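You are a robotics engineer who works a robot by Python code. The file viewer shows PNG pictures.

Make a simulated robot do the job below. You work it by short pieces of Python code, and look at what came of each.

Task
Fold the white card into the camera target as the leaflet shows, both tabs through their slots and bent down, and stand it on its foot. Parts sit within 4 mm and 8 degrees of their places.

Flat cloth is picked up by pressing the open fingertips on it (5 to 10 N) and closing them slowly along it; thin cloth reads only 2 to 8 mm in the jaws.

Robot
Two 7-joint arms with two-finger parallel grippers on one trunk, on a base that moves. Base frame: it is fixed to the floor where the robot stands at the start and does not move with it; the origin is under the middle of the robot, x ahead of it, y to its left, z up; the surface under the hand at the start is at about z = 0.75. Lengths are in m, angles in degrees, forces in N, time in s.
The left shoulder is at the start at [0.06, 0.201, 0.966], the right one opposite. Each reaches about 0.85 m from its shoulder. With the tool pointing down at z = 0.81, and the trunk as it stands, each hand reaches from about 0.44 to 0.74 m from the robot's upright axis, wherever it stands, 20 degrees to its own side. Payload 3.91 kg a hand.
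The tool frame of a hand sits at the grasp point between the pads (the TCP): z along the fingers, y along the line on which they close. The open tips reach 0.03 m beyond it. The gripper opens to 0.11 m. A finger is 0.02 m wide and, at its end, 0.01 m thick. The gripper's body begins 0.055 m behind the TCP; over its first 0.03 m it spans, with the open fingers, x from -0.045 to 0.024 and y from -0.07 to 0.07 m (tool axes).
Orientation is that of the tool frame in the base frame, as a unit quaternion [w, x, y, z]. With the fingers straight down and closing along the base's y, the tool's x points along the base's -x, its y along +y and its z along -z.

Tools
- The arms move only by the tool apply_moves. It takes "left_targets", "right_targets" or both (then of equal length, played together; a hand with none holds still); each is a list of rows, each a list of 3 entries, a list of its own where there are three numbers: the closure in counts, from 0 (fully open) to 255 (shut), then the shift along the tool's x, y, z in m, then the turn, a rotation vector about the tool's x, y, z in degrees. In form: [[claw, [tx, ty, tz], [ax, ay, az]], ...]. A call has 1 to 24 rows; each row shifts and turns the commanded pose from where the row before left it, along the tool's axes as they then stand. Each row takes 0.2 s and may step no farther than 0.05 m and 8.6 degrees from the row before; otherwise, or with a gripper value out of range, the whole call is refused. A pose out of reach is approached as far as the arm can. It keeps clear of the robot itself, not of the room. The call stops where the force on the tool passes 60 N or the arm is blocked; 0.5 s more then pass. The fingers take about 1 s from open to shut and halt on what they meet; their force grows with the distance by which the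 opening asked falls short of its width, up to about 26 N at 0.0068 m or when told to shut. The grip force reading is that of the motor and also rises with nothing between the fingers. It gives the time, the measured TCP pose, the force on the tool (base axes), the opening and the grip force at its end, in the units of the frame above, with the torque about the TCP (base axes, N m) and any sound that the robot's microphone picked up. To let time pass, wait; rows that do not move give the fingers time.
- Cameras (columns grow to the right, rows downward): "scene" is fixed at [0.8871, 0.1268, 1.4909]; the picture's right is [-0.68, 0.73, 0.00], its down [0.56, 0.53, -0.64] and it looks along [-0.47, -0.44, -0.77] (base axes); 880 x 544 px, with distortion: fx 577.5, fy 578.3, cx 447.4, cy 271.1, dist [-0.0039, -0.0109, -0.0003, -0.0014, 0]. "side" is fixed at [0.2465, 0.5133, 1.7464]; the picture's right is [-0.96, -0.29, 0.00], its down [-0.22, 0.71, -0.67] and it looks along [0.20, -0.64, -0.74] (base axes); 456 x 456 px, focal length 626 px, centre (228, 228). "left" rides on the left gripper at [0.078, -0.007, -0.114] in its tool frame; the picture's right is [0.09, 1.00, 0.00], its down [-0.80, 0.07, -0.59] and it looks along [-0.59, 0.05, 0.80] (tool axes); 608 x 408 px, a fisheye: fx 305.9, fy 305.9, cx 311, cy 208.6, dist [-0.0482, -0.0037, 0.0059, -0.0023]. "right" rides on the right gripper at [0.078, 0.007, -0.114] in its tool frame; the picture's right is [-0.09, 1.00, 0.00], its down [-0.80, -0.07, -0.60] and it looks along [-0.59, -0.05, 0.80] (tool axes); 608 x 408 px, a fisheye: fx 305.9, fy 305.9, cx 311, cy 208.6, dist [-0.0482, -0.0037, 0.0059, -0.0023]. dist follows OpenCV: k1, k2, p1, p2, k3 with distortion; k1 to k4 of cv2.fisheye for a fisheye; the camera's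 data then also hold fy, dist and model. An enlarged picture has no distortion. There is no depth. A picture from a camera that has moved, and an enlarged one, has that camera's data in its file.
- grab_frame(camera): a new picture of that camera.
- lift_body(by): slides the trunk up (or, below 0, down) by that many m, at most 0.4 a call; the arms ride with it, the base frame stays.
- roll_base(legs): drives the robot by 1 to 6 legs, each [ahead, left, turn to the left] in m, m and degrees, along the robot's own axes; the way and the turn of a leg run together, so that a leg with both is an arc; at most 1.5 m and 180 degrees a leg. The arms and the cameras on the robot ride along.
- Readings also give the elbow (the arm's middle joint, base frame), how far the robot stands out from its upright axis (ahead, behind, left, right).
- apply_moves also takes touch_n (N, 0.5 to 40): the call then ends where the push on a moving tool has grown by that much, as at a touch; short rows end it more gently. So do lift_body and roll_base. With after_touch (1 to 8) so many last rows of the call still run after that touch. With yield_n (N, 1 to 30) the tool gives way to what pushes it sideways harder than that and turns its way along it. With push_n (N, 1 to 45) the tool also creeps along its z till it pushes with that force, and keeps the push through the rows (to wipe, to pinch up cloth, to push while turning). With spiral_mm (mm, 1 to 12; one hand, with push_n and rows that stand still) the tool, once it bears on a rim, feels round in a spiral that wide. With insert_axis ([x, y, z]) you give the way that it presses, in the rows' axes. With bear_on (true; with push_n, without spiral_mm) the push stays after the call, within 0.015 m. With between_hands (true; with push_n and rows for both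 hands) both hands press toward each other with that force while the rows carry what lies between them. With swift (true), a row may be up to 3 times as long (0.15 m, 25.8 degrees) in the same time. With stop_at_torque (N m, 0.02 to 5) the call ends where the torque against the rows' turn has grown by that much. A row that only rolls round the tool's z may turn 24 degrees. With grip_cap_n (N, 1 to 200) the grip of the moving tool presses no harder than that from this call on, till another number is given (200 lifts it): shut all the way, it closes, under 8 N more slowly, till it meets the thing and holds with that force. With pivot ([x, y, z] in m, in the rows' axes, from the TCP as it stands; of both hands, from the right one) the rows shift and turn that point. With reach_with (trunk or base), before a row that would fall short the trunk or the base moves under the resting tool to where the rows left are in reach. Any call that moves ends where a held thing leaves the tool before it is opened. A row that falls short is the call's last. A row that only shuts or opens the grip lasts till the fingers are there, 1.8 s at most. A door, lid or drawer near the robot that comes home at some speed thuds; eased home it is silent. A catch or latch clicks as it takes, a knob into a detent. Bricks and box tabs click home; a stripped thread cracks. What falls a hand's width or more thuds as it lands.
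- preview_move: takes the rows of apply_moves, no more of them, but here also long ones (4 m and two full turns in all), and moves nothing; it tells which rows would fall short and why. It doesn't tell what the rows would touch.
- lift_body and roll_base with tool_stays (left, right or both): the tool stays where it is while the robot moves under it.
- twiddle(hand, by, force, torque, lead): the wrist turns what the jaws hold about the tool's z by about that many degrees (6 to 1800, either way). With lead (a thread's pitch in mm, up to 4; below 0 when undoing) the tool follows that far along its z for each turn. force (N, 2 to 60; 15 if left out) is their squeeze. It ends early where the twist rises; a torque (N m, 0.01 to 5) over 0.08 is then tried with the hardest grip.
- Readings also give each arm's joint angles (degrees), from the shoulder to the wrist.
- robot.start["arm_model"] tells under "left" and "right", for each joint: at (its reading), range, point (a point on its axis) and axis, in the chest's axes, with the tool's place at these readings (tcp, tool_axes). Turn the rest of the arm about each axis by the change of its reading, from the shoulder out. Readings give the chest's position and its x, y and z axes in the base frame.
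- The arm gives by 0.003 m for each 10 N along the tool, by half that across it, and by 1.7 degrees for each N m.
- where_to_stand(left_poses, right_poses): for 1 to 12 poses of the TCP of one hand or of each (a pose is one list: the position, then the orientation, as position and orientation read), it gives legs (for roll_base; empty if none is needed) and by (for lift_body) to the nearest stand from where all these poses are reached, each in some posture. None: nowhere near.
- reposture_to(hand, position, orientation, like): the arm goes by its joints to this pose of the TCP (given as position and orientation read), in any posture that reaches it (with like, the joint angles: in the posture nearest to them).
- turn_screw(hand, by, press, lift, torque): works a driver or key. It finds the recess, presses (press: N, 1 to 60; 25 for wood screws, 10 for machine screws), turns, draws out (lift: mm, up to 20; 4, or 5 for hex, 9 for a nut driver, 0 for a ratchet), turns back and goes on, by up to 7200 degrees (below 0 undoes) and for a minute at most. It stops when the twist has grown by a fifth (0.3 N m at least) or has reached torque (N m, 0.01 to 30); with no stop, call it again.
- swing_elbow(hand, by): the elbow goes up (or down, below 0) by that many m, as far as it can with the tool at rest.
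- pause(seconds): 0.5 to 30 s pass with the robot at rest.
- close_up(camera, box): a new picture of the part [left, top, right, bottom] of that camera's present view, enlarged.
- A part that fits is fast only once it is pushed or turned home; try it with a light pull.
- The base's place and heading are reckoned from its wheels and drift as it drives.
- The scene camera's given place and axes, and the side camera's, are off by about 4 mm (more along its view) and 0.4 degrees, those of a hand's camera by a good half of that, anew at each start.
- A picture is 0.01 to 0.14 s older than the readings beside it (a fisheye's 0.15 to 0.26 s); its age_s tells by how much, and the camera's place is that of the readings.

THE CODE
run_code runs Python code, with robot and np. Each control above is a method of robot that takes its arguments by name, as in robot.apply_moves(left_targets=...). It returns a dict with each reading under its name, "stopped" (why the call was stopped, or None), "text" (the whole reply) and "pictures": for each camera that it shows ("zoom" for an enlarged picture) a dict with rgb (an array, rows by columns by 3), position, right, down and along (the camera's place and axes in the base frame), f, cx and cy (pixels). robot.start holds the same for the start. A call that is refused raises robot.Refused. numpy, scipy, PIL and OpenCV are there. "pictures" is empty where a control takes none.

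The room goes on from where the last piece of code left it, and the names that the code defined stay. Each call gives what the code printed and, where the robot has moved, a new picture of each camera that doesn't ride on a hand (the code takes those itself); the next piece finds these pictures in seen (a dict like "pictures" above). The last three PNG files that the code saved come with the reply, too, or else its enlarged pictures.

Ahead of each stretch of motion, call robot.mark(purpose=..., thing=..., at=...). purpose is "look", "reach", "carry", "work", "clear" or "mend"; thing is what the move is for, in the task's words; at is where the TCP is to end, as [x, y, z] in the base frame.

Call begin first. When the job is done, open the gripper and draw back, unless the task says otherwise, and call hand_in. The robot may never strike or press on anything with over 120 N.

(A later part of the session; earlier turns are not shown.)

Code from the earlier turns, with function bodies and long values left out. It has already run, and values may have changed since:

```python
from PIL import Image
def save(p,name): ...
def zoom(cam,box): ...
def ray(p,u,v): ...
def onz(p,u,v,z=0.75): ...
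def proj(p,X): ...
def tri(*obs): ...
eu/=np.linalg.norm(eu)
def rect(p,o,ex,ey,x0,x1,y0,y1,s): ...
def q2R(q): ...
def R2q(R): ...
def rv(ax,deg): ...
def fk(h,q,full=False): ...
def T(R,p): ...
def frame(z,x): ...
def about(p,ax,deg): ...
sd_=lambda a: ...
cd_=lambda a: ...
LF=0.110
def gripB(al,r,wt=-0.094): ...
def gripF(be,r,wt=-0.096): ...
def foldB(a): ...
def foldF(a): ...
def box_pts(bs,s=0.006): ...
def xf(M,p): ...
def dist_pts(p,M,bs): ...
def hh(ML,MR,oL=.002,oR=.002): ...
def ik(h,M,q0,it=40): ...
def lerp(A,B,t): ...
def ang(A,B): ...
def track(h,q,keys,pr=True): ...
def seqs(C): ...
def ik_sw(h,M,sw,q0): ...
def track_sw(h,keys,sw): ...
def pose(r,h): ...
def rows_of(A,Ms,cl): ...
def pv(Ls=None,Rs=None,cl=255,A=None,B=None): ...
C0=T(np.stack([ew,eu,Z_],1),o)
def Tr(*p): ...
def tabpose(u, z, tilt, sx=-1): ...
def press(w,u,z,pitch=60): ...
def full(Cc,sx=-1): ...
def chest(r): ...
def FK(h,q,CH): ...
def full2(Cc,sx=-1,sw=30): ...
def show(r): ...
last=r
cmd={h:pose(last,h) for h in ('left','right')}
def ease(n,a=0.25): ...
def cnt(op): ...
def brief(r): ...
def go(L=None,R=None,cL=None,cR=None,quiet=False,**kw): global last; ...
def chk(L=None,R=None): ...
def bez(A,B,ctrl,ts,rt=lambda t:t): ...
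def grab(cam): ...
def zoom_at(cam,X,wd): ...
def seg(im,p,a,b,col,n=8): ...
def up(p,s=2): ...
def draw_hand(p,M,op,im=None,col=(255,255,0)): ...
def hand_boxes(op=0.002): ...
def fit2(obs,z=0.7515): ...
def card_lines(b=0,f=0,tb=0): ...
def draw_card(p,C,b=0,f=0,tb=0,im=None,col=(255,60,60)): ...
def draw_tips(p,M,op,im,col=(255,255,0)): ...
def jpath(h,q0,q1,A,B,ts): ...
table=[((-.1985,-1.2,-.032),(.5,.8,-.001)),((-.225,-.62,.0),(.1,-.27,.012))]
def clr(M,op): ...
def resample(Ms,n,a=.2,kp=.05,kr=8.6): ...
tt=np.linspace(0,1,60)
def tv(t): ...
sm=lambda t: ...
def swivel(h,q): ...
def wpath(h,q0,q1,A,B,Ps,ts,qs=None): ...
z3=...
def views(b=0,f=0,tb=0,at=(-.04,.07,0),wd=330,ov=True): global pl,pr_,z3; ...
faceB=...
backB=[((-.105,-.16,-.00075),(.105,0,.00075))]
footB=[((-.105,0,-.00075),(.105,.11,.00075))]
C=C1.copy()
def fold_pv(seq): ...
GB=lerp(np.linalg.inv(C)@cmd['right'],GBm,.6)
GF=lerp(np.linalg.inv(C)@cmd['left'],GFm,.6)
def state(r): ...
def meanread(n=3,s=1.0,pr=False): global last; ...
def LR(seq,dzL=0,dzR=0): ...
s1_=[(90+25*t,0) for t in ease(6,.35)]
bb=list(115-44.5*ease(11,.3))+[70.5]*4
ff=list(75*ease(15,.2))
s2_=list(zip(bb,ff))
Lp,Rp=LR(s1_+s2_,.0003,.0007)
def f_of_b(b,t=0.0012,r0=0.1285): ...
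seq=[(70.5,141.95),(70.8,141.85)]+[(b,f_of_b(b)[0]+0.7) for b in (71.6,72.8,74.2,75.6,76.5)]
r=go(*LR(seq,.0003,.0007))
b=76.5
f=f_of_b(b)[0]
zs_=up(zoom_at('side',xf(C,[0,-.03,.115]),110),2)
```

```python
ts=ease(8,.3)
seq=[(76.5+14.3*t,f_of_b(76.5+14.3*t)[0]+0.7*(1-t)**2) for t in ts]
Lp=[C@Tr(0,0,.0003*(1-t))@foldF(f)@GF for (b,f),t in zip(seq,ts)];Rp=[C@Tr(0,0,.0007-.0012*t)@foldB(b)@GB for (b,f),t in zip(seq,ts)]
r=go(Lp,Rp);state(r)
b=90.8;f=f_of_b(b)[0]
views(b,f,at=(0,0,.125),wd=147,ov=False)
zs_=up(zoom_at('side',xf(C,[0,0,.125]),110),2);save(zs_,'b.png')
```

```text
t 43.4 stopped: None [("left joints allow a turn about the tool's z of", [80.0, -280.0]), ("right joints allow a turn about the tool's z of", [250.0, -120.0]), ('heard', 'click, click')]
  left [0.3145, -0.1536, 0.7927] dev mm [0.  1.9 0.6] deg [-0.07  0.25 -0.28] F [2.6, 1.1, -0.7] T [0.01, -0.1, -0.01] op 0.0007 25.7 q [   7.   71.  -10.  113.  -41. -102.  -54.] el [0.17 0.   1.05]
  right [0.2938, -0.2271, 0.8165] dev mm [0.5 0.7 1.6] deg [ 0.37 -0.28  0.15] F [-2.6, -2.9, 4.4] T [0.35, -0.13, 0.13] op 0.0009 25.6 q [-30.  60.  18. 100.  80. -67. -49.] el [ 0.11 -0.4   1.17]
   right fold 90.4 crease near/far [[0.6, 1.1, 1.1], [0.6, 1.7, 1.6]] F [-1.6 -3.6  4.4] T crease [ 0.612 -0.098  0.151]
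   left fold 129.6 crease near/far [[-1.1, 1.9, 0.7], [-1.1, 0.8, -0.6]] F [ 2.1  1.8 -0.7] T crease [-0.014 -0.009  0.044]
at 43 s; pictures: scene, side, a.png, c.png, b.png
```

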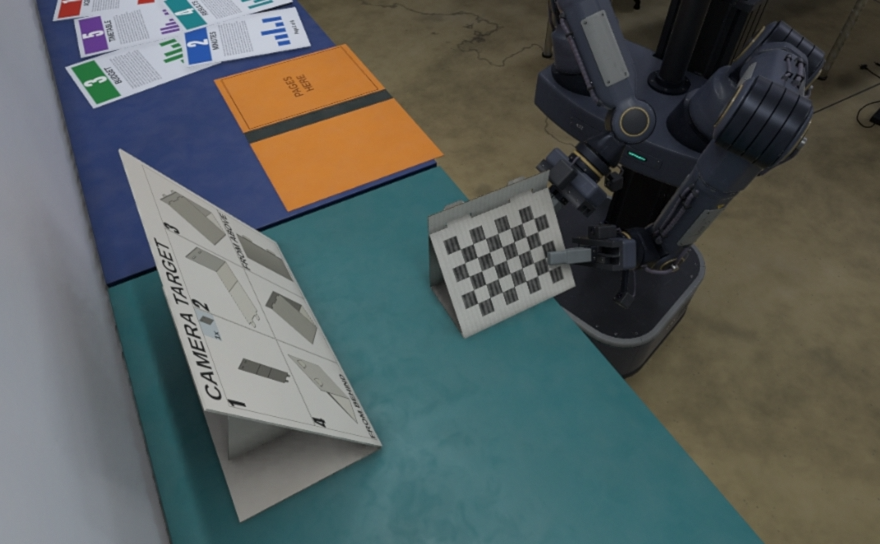

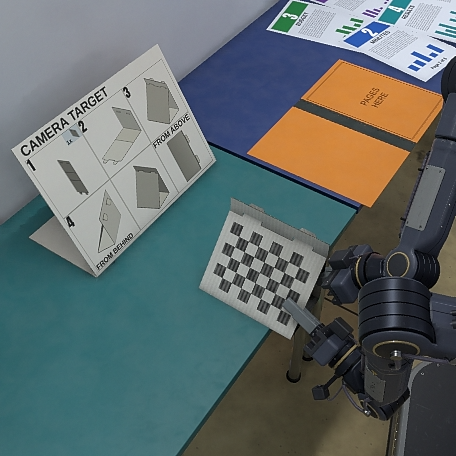

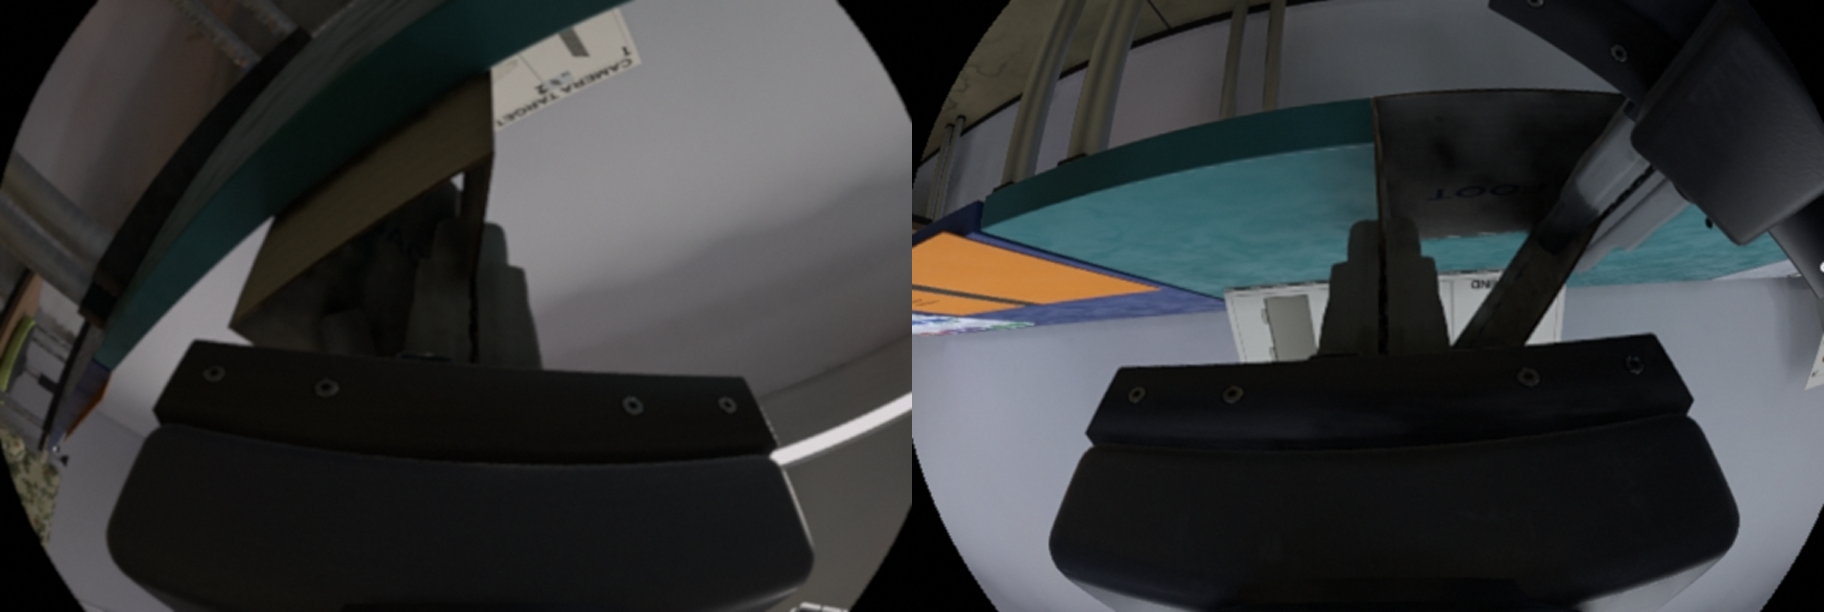

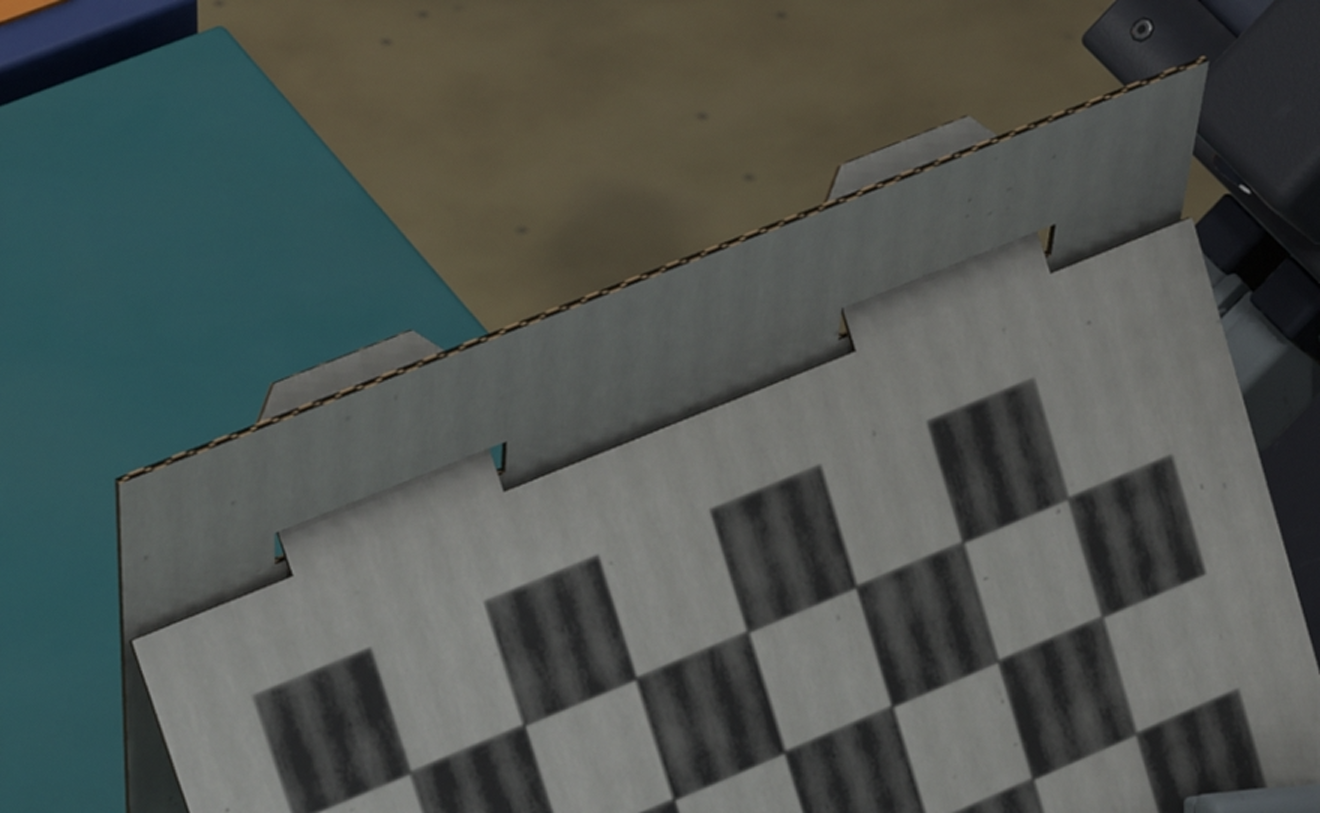

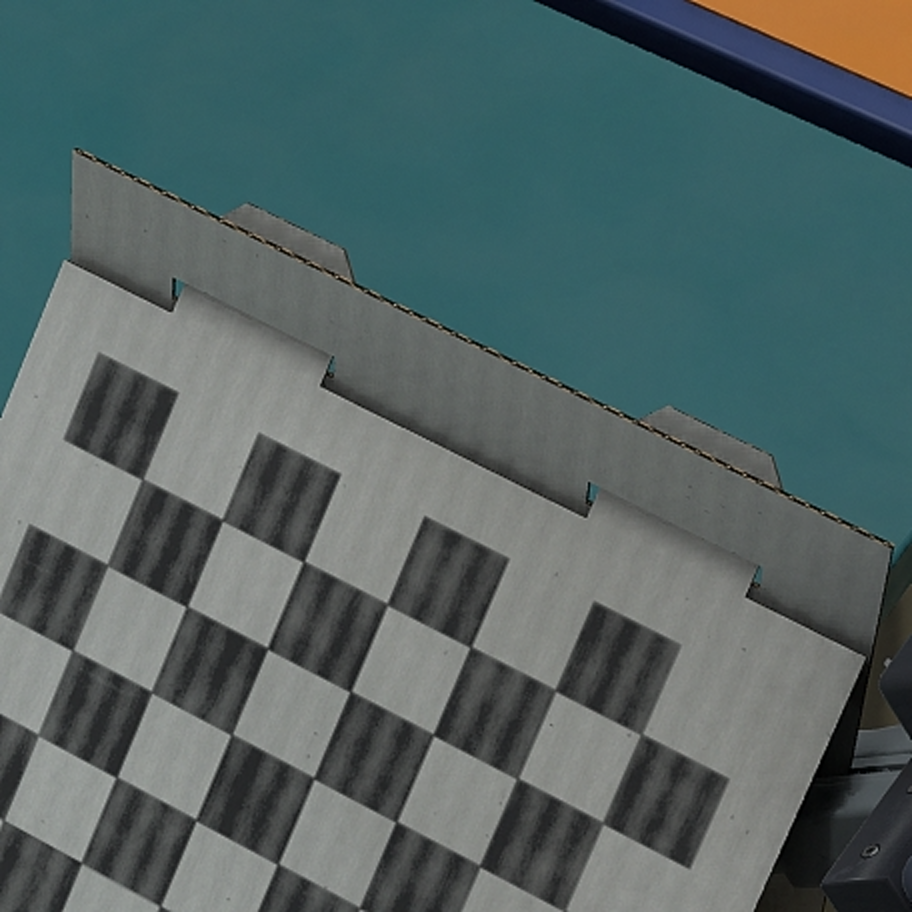

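```python
CH=chest(last);iC=np.linalg.inv(CH)
qL0=np.array(last['left_joint angles']);print(swivel('left',qL0),swivel('right',last['right_joint angles']))
pre=C@tabpose(-.009,.172,10,1)
for sw in (10,25,40): print(sw,ik_sw('left',iC@pre,sw,[-30,60,0,50,-30,90,-50]),ik_sw('left',iC@C@tabpose(-.005,.116,10,1),sw,[-30,60,0,50,-30,90,-50])[0])
qL1,_=ik_sw('left',iC@pre,22,[-30,60,0,50,-30,90,-50])
A=cmd['left'];out=Tr(*(0.004*eu))@A@Tr(0,0,-.05)
qLo,_=ik('left',iC@out,qL0);print(qLo,xf(np.linalg.inv(C),out[:3,3]))
qs=[]
Ld=wpath('left',qLo,qL1,out,pre,bez(out,pre,[xf(C,[-.185,.13,.03]),xf(C,[-.10,.26,.10]),xf(C,[.03,.16,.25]),xf(C,[0.005,.03,.23])],tt),tt,qs)
print(np.round(qs[::8]))
def clr2(M,op):
    p=xf(M,box_pts(hand_boxes(op),.006))
    return [round(1000*x) for x in (dist_pts(p,C0,table),dist_pts(p,C@foldF(129.7),faceB),dist_pts(p,C@foldB(90),backB),dist_pts(p,C,footB),dist_pts(p,cmd['right'],hand_boxes(.001)))]
Lp=resample([lerp(A,out,t) for t in np.linspace(0,1,8)[:-1]]+Ld,23,.15,kp=.035)
ops=np.interp(np.arange(23),[9,15],[.014,.1])
for M,o_ in zip(Lp,ops):print(np.round(xf(np.linalg.inv(C),M[:3,3]),3),np.round(C[:3,:3].T@M[:3,2],2),clr2(M,o_))
chk(Lp)
print(pv(Lp+[C@tabpose(-.005,.116,10,1)],None,23,cmd['left']))
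```

```text
12.506447500437556 30.240181197055755
10 (array([-33.561 ,  58.6569,  -9.6076,  47.072 , -19.4116,  86.3943, -77.3435]), np.float64(2.267521211326488e-08)) [-31.8812  60.4104  -9.3879  53.6324 -20.1263  77.9572 -75.5867]
25 (array([-26.8401,  58.5636,   7.7649,  47.0735, -33.2902,  89.1552, -71.77  ]), np.float64(1.169401218328251e-08)) [-24.4236  60.3218   7.8415  53.6339 -34.5423  81.1849 -69.2444]
40 (array([-20.4407,  60.1775,  24.8975,  47.0757, -46.8561,  93.1588, -67.0131]), np.float64(5.230896739246316e-07)) [-17.3262  62.1444  24.7992  53.6362 -48.408   85.8389 -63.9499]
[  10.4518   73.2874  -14.3038  118.4562  -46.1517 -110.1116  -57.0064] [-0.1453  0.089   0.03  ]
[[  10.   73.  -14.  118.  -46. -110.  -57.]
 [  14.   55.  -12.  128.  -44.  -83.  -59.]
 [  12.   39.   -9.  125.  -42.  -56.  -61.]
 [   5.   30.   -7.  118.  -40.  -29.  -63.]
 [  -5.   27.   -4.  106.  -38.   -2.  -66.]
 [ -14.   31.   -2.   92.  -36.   25.  -68.]
 [ -22.   39.    1.   76.  -33.   51.  -70.]
 [ -27.   52.    3.   56.  -31.   78.  -72.]]
[-0.105  0.078  0.039] [ 0.96 -0.18  0.22] [32, 6, 52, 14, 28]
[-0.123  0.083  0.035] [ 0.96 -0.18  0.22] [41, 5, 58, 15, 43]
[-0.146  0.09   0.03 ] [ 0.97 -0.17  0.2 ] [60, 10, 67, 20, 45]
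[-0.152  0.102  0.032] [ 0.99 -0.16  0.06] [66, 17, 80, 23, 50]
[-0.153  0.117  0.038] [ 0.99 -0.14 -0.06] [69, 22, 96, 26, 58]
[-0.148  0.134  0.048] [ 0.98 -0.12 -0.16] [69, 30, 112, 34, 56]
[-0.139  0.148  0.062] [ 0.96 -0.11 -0.25] [67, 43, 127, 48, 55]
[-0.125  0.16   0.078] [ 0.94 -0.09 -0.32] [68, 60, 138, 66, 58]
[-0.11   0.167  0.096] [ 0.92 -0.07 -0.38] [74, 77, 136, 84, 62]
[-0.093  0.17   0.115] [ 0.89 -0.06 -0.44] [87, 90, 130, 100, 62]
[-0.075  0.167  0.135] [ 0.86 -0.04 -0.5 ] [99, 95, 122, 110, 59]
[-0.057  0.16   0.154] [ 0.83 -0.02 -0.56] [112, 97, 114, 118, 50]
[-0.041  0.148  0.172] [ 0.78 -0.01 -0.62] [124, 95, 107, 126, 42]
[-0.027  0.131  0.188] [ 0.73  0.01 -0.68] [134, 90, 101, 134, 56]
[-0.015  0.112  0.2  ] [ 0.67  0.03 -0.74] [144, 81, 93, 142, 73]
[-0.006  0.09   0.209] [ 0.6   0.05 -0.8 ] [151, 70, 74, 148, 82]
[-0.001  0.068  0.215] [ 0.51  0.07 -0.86] [159, 60, 56, 157, 77]
[0.002 0.045 0.216] [ 0.42  0.1  -0.9 ] [165, 48, 37, 162, 73]
[0.003 0.023 0.215] [ 0.31  0.12 -0.94] [168, 35, 18, 166, 73]
[0.003 0.003 0.211] [ 0.2   0.15 -0.97] [170, 21, 8, 168, 68]
[ 0.001 -0.012  0.206] [ 0.1   0.16 -0.98] [170, 16, 11, 169, 63]
[ 0.    -0.02   0.202] [ 0.03  0.17 -0.98] [170, 17, 13, 170, 61]
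[ 0.    -0.024  0.2  ] [ 0.    0.17 -0.98] [170, 18, 15, 170, 60]
left 23 max step 0.027 7.95
every row is in reach
every row is in reach
at 43 s; pictures: scene, side
```

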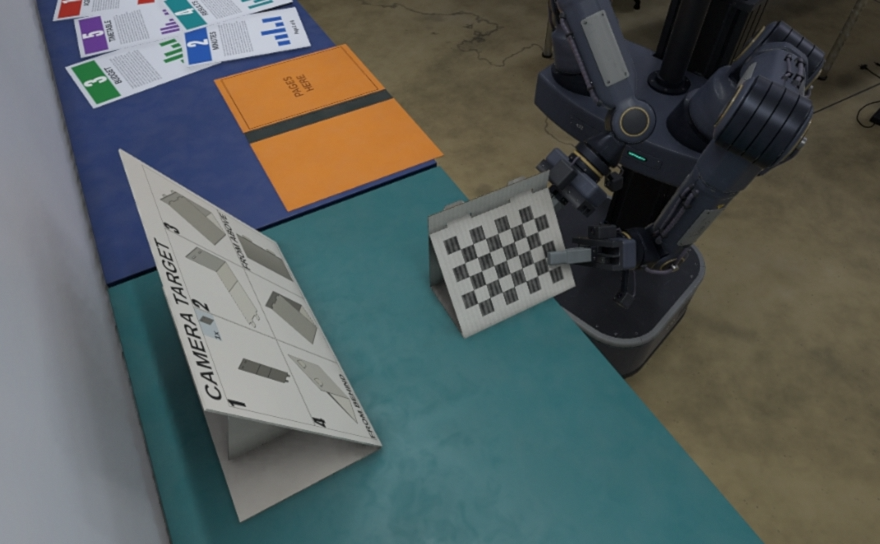

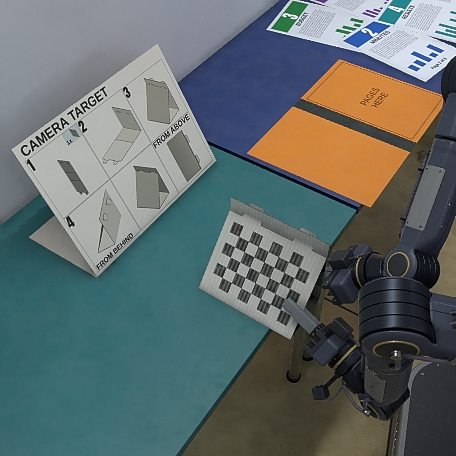

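```python
pre=C@tabpose(-.009,.174,10,1)
Ld=wpath('left',qLo,qL1,out,pre,bez(out,pre,[xf(C,[-.185,.13,.03]),xf(C,[-.10,.25,.10]),xf(C,[.03,.16,.26]),xf(C,[0.005,.01,.25])],tt),tt)
Lp=resample([lerp(A,out,t) for t in np.linspace(0,1,8)[:-1]]+Ld,23,.15,kp=.035)
print(np.min([clr2(M,o_) for M,o_ in zip(Lp[3:],ops[3:])],0));chk(Lp)
robot.mark(purpose='clear',thing='white card: FACE',at=list(map(float,out[:3,3])))
r=go([A],[C@Tr(0,0,-.0003)@foldB(90.3)@GB],cL=cnt(.015));state(r)
if not r['stopped'] and pv(Lp,None,23,cmd['left']).startswith('every'):
    robot.mark(purpose='reach',thing='both tabs',at=list(map(float,pre[:3,3])))
    r=go(Lp,cL=[cnt(max(.015,o_)) for o_ in ops]);state(r)
b=90.2;f=129.7
views(b,f,at=(0,0,.135),wd=170,ov=True)
pl=up(grab('left'),2.5);Image.fromarray(draw_tips(pl,pose(r,'left'),r['left_opening'],draw_card(pl,C,b,f))).save('a.png')
zs_=up(zoom_at('side',xf(C,[0,0,.135]),110),2);save(zs_,'b.png')
```

```text
[66 17 16 23 39]
left 23 max step 0.0278 8.02
every row is in reach
t 44.1 stopped: None [("left joints allow a turn about the tool's z of", [90.0, -280.0]), ("right joints allow a turn about the tool's z of", [250.0, -120.0])]
  left [0.3148, -0.1543, 0.7926] dev mm [0.3 1.2 0.5] deg [-0.07  0.01 -0.09] F [-0.2, -0.7, -0.1] T [0.02, 0.03, -0.03] op 0.0147 0.1 q [   7.   71.  -10.  114.  -41. -102.  -54.] el [0.17 0.   1.05]
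  right [0.2948, -0.2269, 0.8154] dev mm [1.7 1.5 0.3] deg [ 0.45 -0.37  0.52] F [0.5, 0.6, 2.7] T [0.25, -0.12, 0.09] op 0.0009 26.0 q [-30.  60.  17. 101.  79. -67. -48.] el [ 0.11 -0.4   1.17]
   right fold 89.8 crease near/far [[1.5, 2.2, -0.0], [1.5, 4.2, 0.7]] F [0.3 0.7 2.7] T crease [ 0.234 -0.008  0.086]
   left fold 129.7 crease near/far [[-0.6, 1.3, 0.6], [-0.6, 0.9, 0.2]] F [ 0.  -0.7 -0.1] T crease [ 0.043  0.035 -0.024]
t 49.1 stopped: None [("left joints allow a turn about the tool's z of", [110.0, -260.0])]
  left [0.3755, -0.2808, 0.9541] dev mm [-0.9 -0.1  0.9] deg [-0.15 -0.04 -0.15] F [-1.2, 0.4, -0.3] T [-0.01, -0.03, 0.02] op 0.0997 0.0 q [-22.  59.  19.  48. -42.  91. -69.] el [ 0.12 -0.12  1.17]
  right [0.2947, -0.2272, 0.8151] dev mm [1.6 1.2 0. ] deg [ 0.39 -0.36  0.37] F [0.3, 0.8, 1.5] T [0.28, -0.16, 0.06] op 0.0009 26.2 q [-30.  60.  17. 101.  79. -67. -48.] el [ 0.11 -0.4   1.17]
   right fold 89.9 crease near/far [[1.5, 1.8, -0.3], [1.5, 3.2, 0.4]] F [0.  0.9 1.5] T crease [ 0.264 -0.058  0.056]
   left fold -153.9 crease near/far [[104.4, -90.5, 233.4], [-105.9, 1.8, 44.7]] F [-1.3  0.  -0.3] T crease [ 0.037 -0.261 -0.149]
at 49 s; pictures: scene, side, c.png, a.png, b.png
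```

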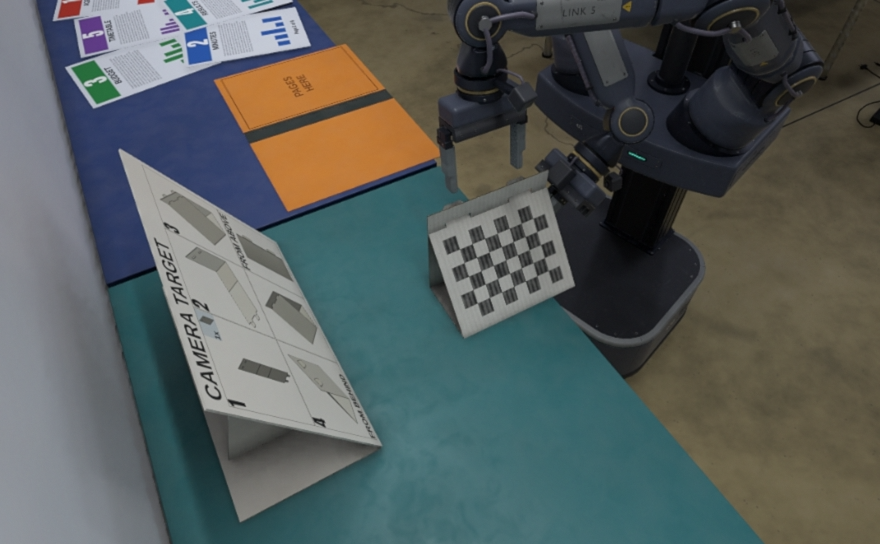

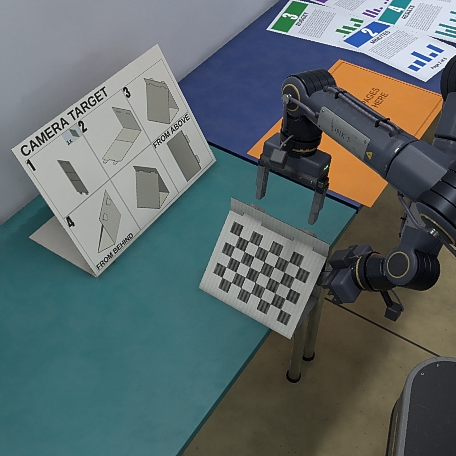

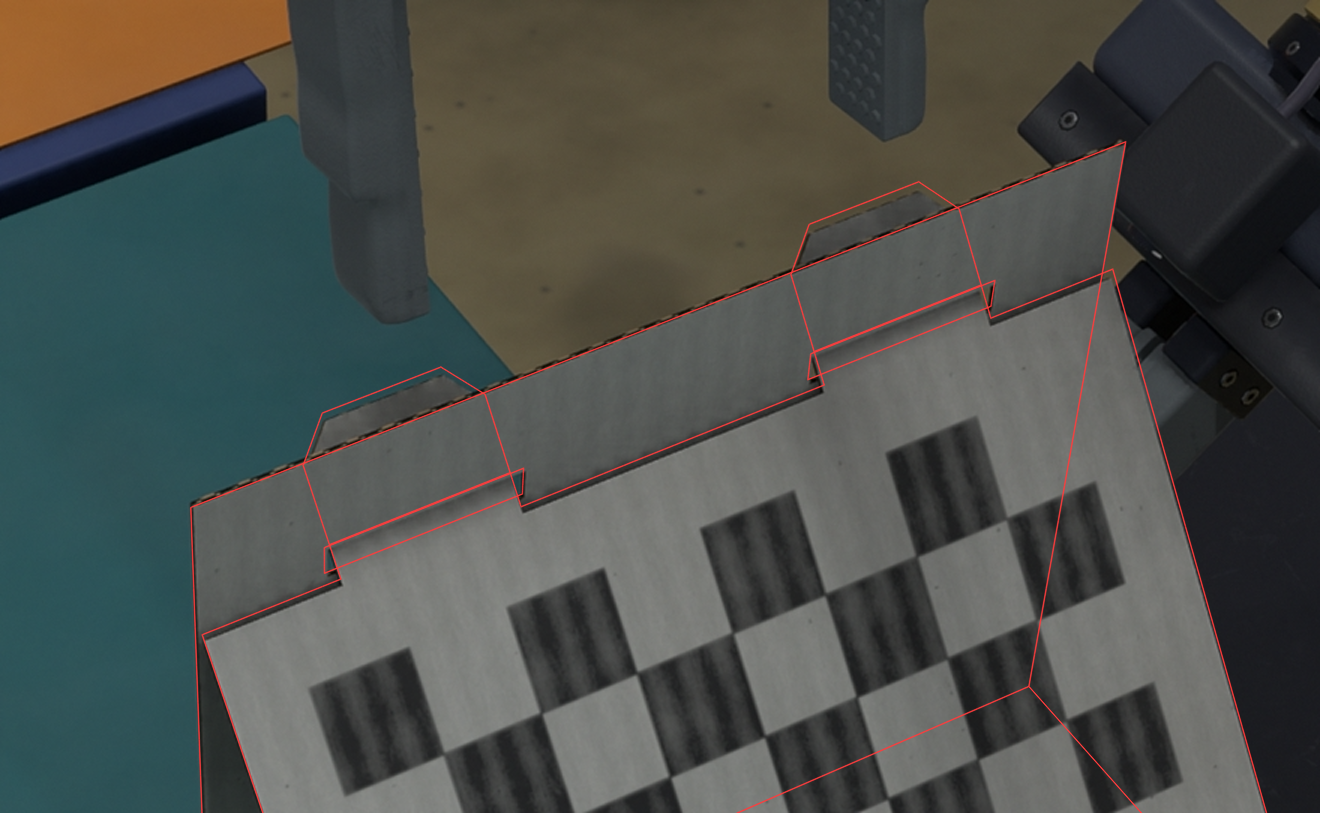

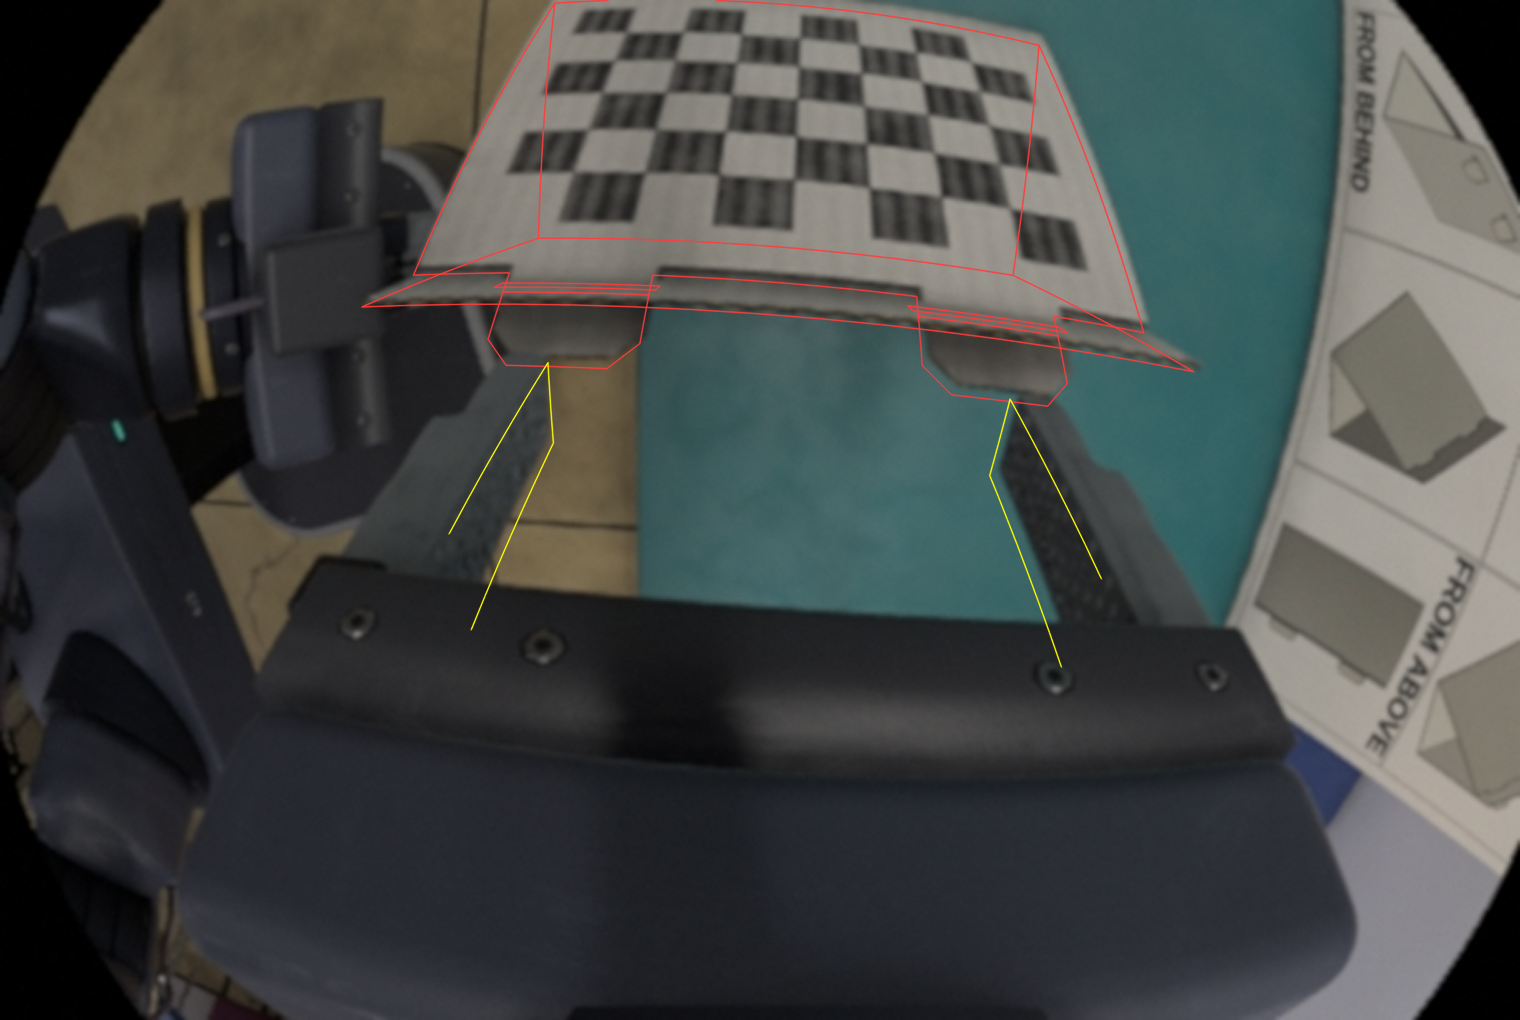

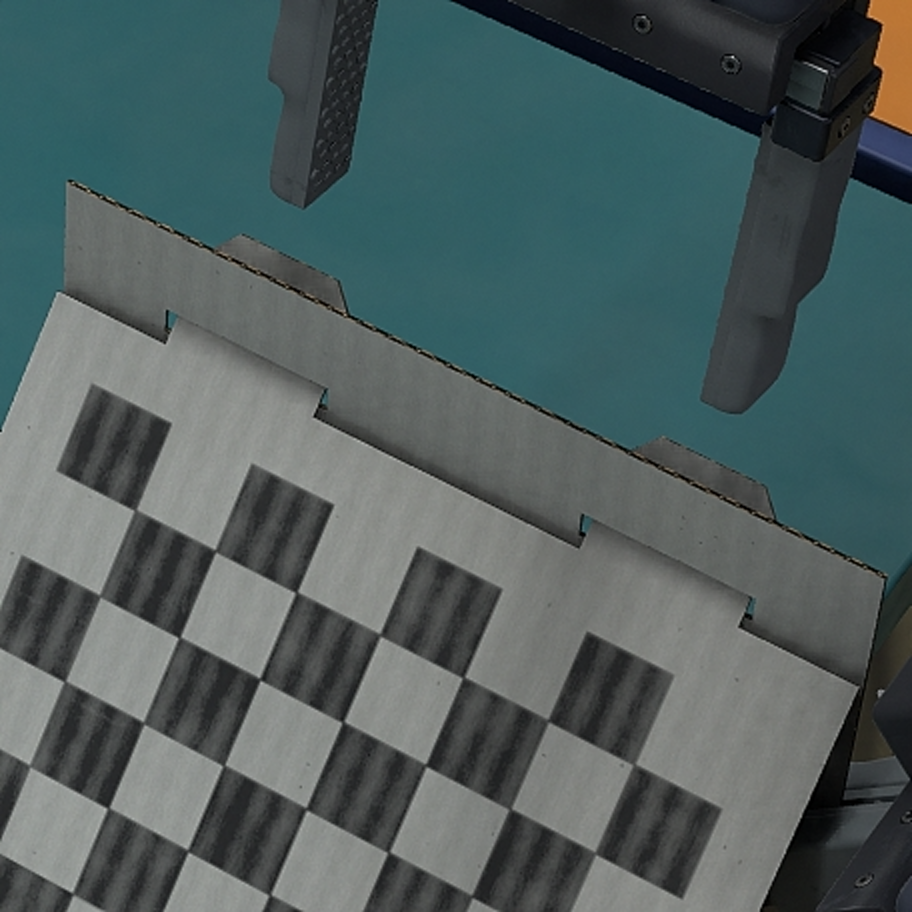

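```python
ML=pose(last,'left')
zl_=zoom('left',[130,40,500,288]);zl2=up(zl_,2.5)
Image.fromarray(zl2['rgb']).save('a.png')
z3=up(zoom_at('scene',xf(C,[0,-.01,.16]),150),1.8)
Image.fromarray(draw_tips(z3,ML,.0997,draw_card(z3,C,90,129.7))).save('b.png')
z4=up(zoom_at('scene',xf(C,[0,.05,.06]),290),1.8)
Image.fromarray(draw_card(z4,C,90,129.7)).save('c.png')
```

```text
at 49 s; pictures: a.png, b.png, c.png
```

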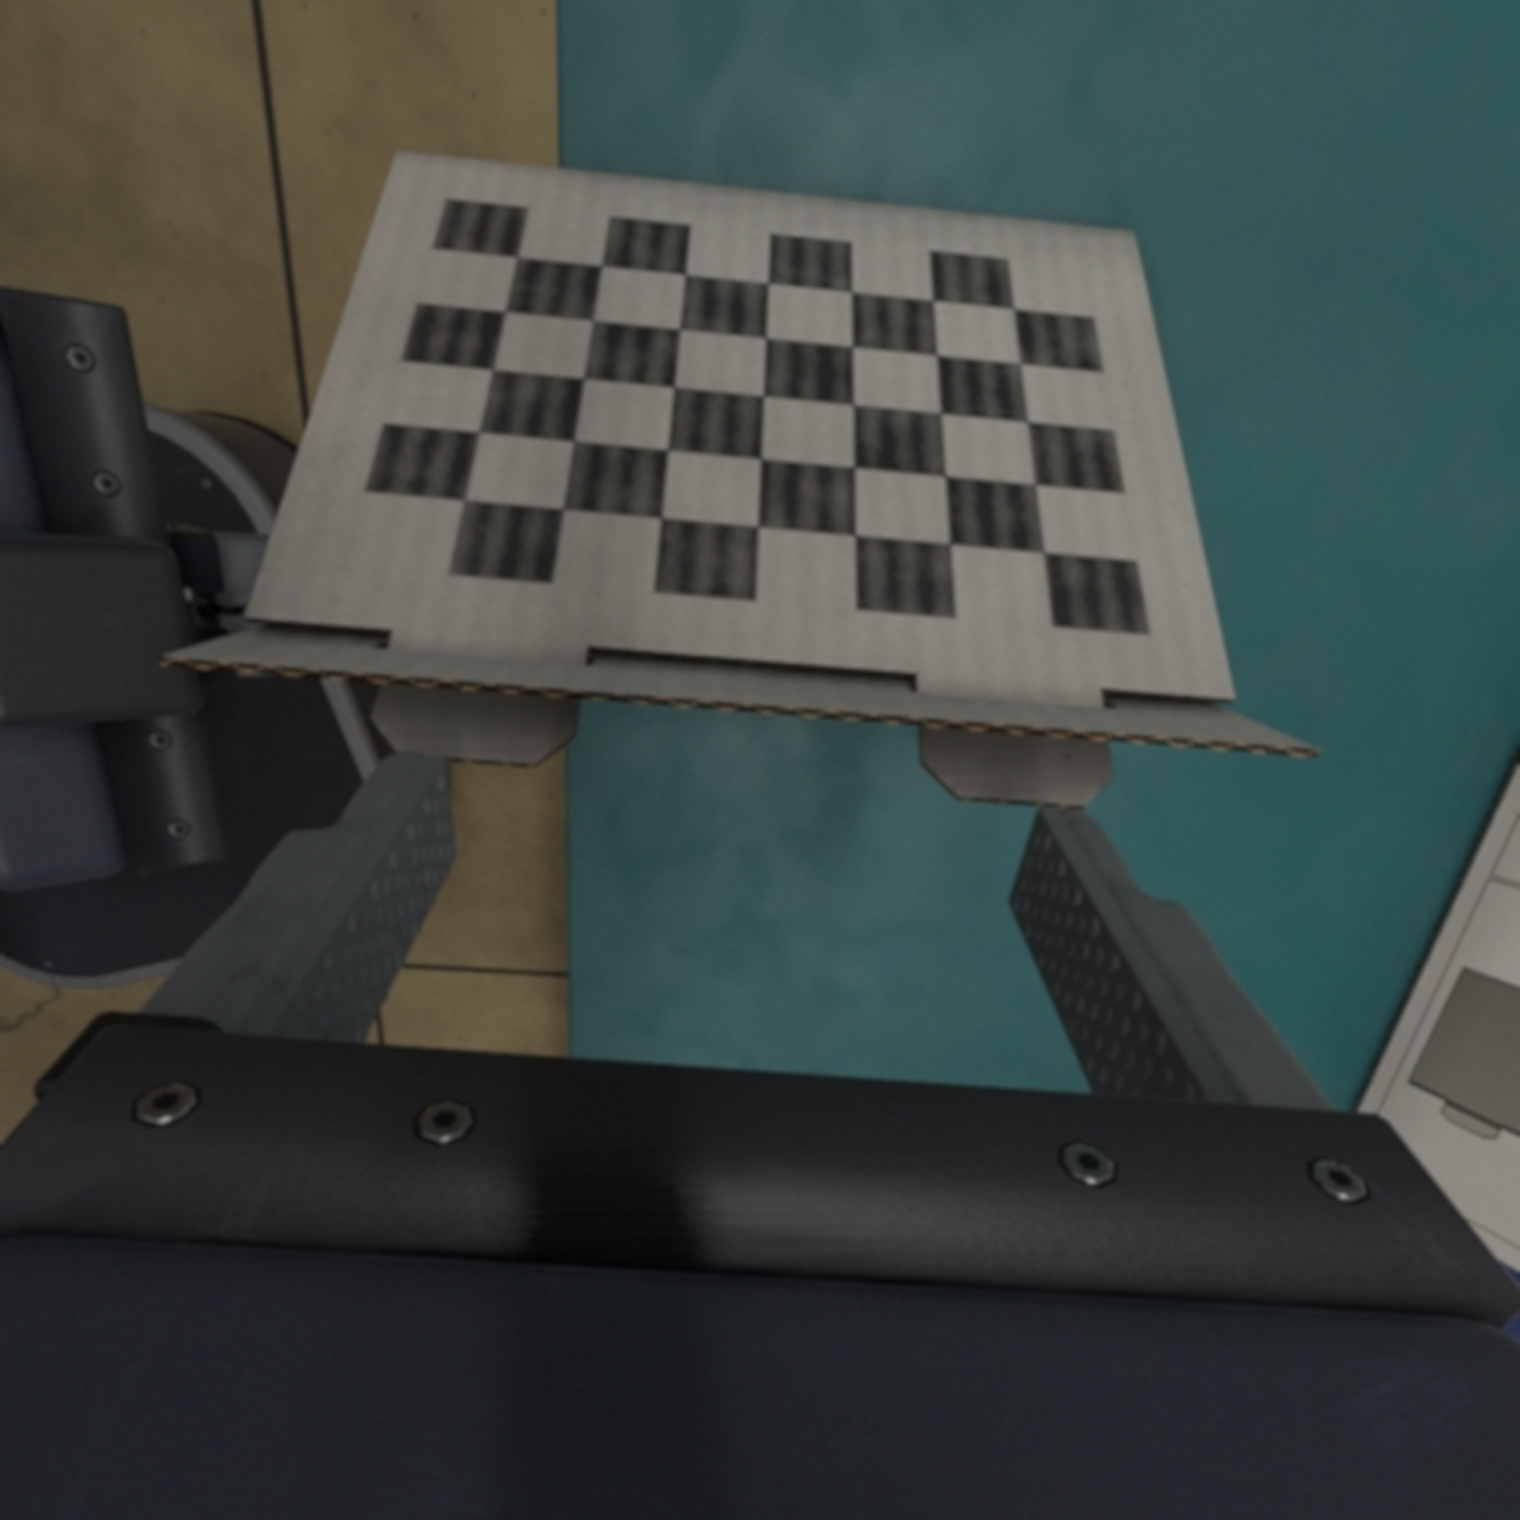

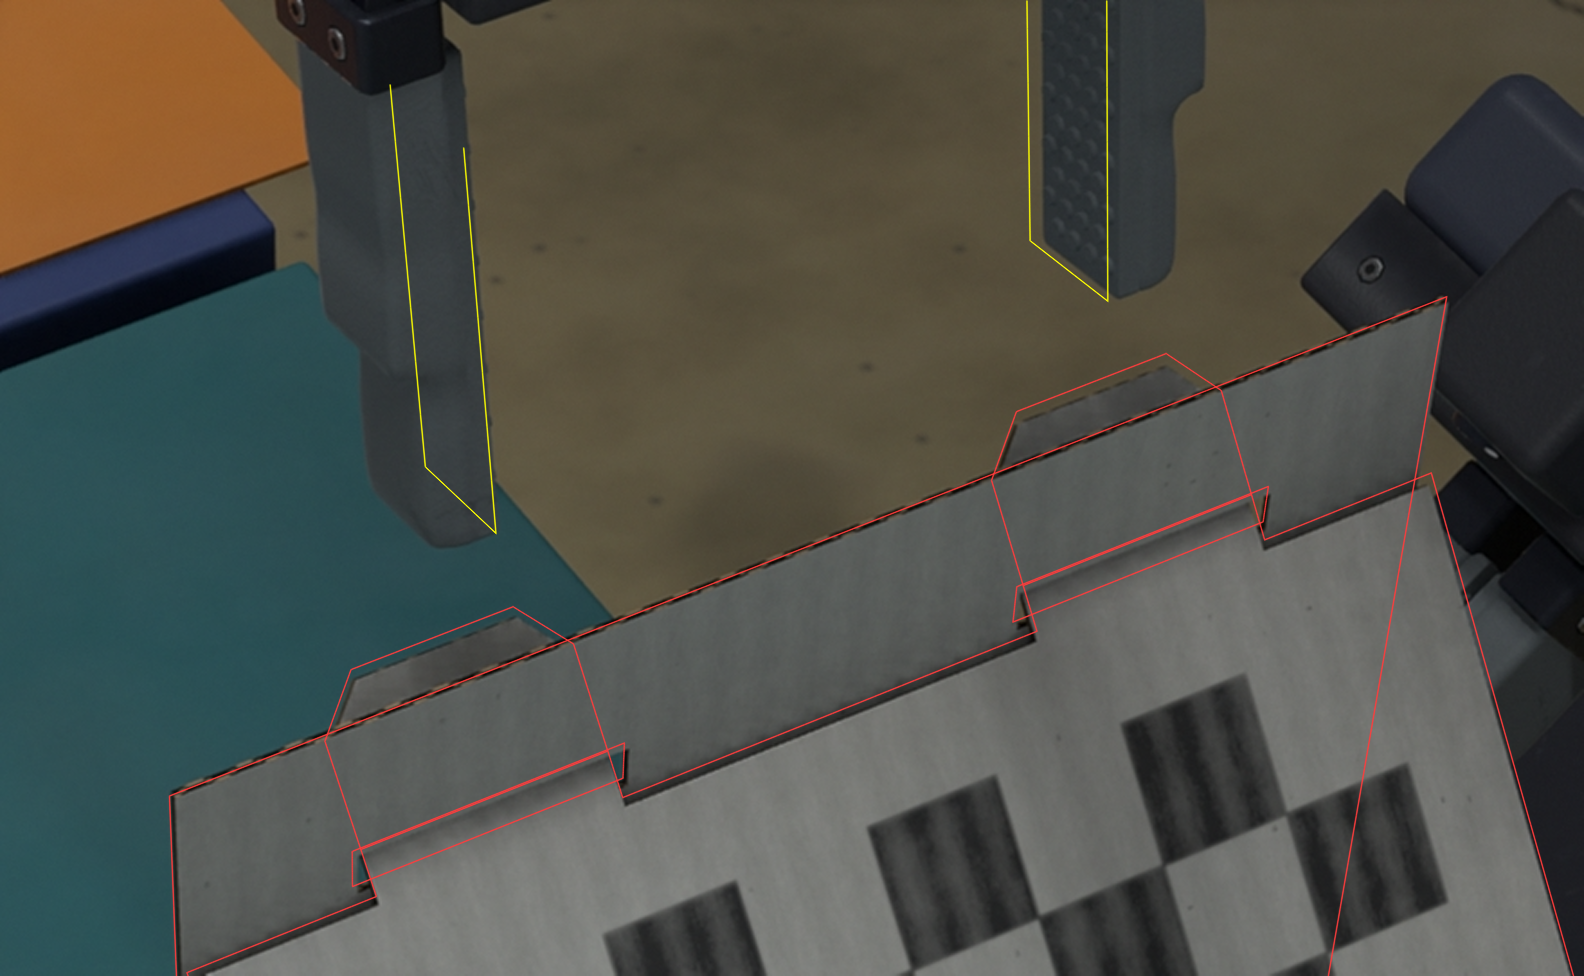

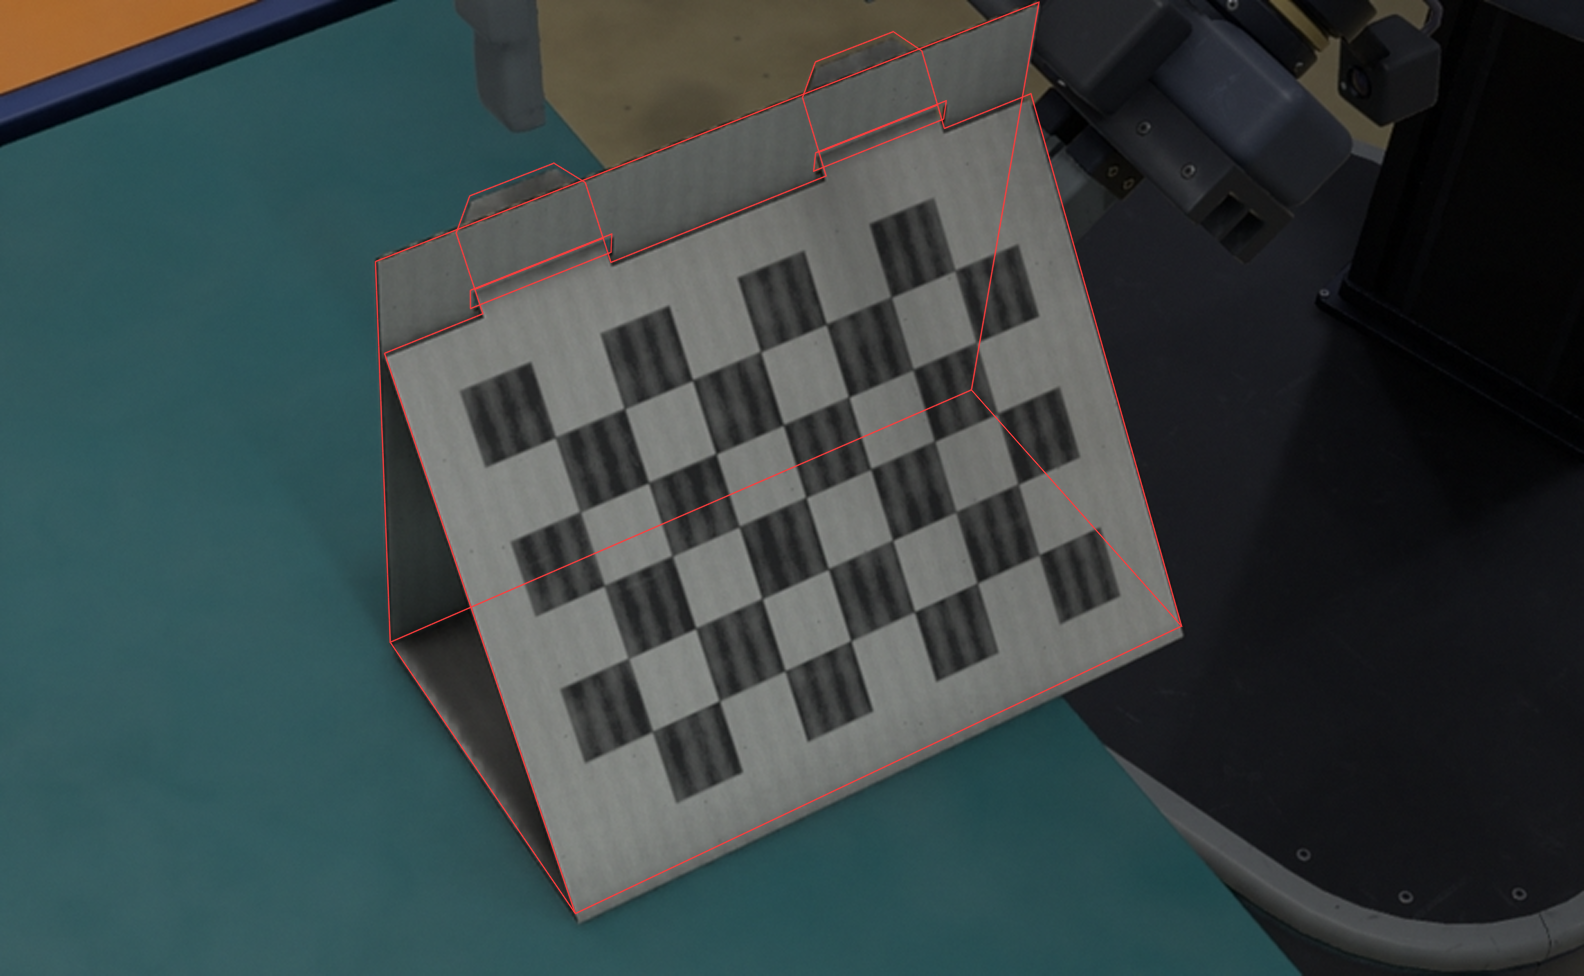

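```python
C2=C@Tr(.0008,.0008,0)
Hh=np.array([-1.5,133.7])
def Ept(tau,rad=18):
    d=np.array([-cd_(50-tau),sd_(50-tau)]);n=np.array([sd_(50-tau),cd_(50-tau)])
    if tau<=60: return (Hh+23.5*d+.6*n+(23.5-rad+1.5*(1-tau/60))*np.array([cd_(10),sd_(10)]))/1000
    return (Hh+rad*d+.6*n)/1000
def tp(E,tilt=10): return C2@tabpose(E[0],E[1],tilt,1)
cmd['left']=lerp(cmd['left'],pose(last,'left'),.7)
E0=Ept(0)
Es=[(E0[0],.170),(E0[0],.163),(E0[0],.157)]+[Ept(t) for t in (0,10,21,32,43,54,65,76,87,97,106,113,119,122)]
print(np.round(np.array(Es)*1000,1).tolist())
Lp=[tp(E) for E in Es];chk(Lp);print(np.min([clr2(M,.1) for M in Lp],0))
robot.mark(purpose='work',thing='both tabs: bend down',at=list(map(float,Lp[-1][:3,3])))
r=go(Lp[:9])
def Enow(r): print('E near/far',np.round(1000*xf(np.linalg.inv(C2)@pose(r,'left'),[[.01,-.055,.03],[.01,.055,.03]]),1).tolist())
Enow(r)
def lview(name='a.png',box=[130,40,500,288],s=2):
    z=up(zoom('left',box),s);save(z,name);return z
zl2=lview()
z3=up(zoom_at('scene',xf(C,[0,-.01,.14]),150),1.5);save(z3,'b.png')
```

```text
[[-9.3, 170.0], [-9.3, 163.0], [-9.3, 157.0], [-9.3, 153.3], [-12.5, 150.4], [-15.4, 146.7], [-17.6, 142.6], [-18.9, 138.2], [-19.4, 133.6], [-19.0, 129.6], [-17.9, 126.3], [-16.2, 123.3], [-14.2, 120.9], [-12.1, 119.1], [-10.2, 117.9], [-8.5, 117.1], [-7.6, 116.8]]
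left 17 max step 0.007 0.15
every row is in reach
[115  -1   6 115  45]
t 51.3 stopped: None [("left joints allow a turn about the tool's z of", [110.0, -260.0])]
  left [0.3739, -0.2911, 0.9127] dev mm [-0.3 -1.  -0.1] deg [-0.24 -0.11 -0.09] F [-0.8, -1.5, 1.4] T [-0.01, 0.03, -0.02] op 0.0997 0.0 q [-22.  61.  18.  52. -42.  86. -66.] el [ 0.13 -0.12  1.16]
  right [0.2948, -0.2273, 0.8149] dev mm [ 1.7  1.1 -0.2] deg [ 0.48 -0.48  0.43] F [0.6, 0.7, 2.3] T [0.36, -0.01, 0.11] op 0.0009 26.2 q [-30.  60.  17. 101.  79. -67. -48.] el [ 0.11 -0.4   1.17]
E near/far [[-54.9, -20.5, 133.3], [55.1, -20.6, 133.6]]
at 51 s; pictures: scene, side, a.png, b.png
```

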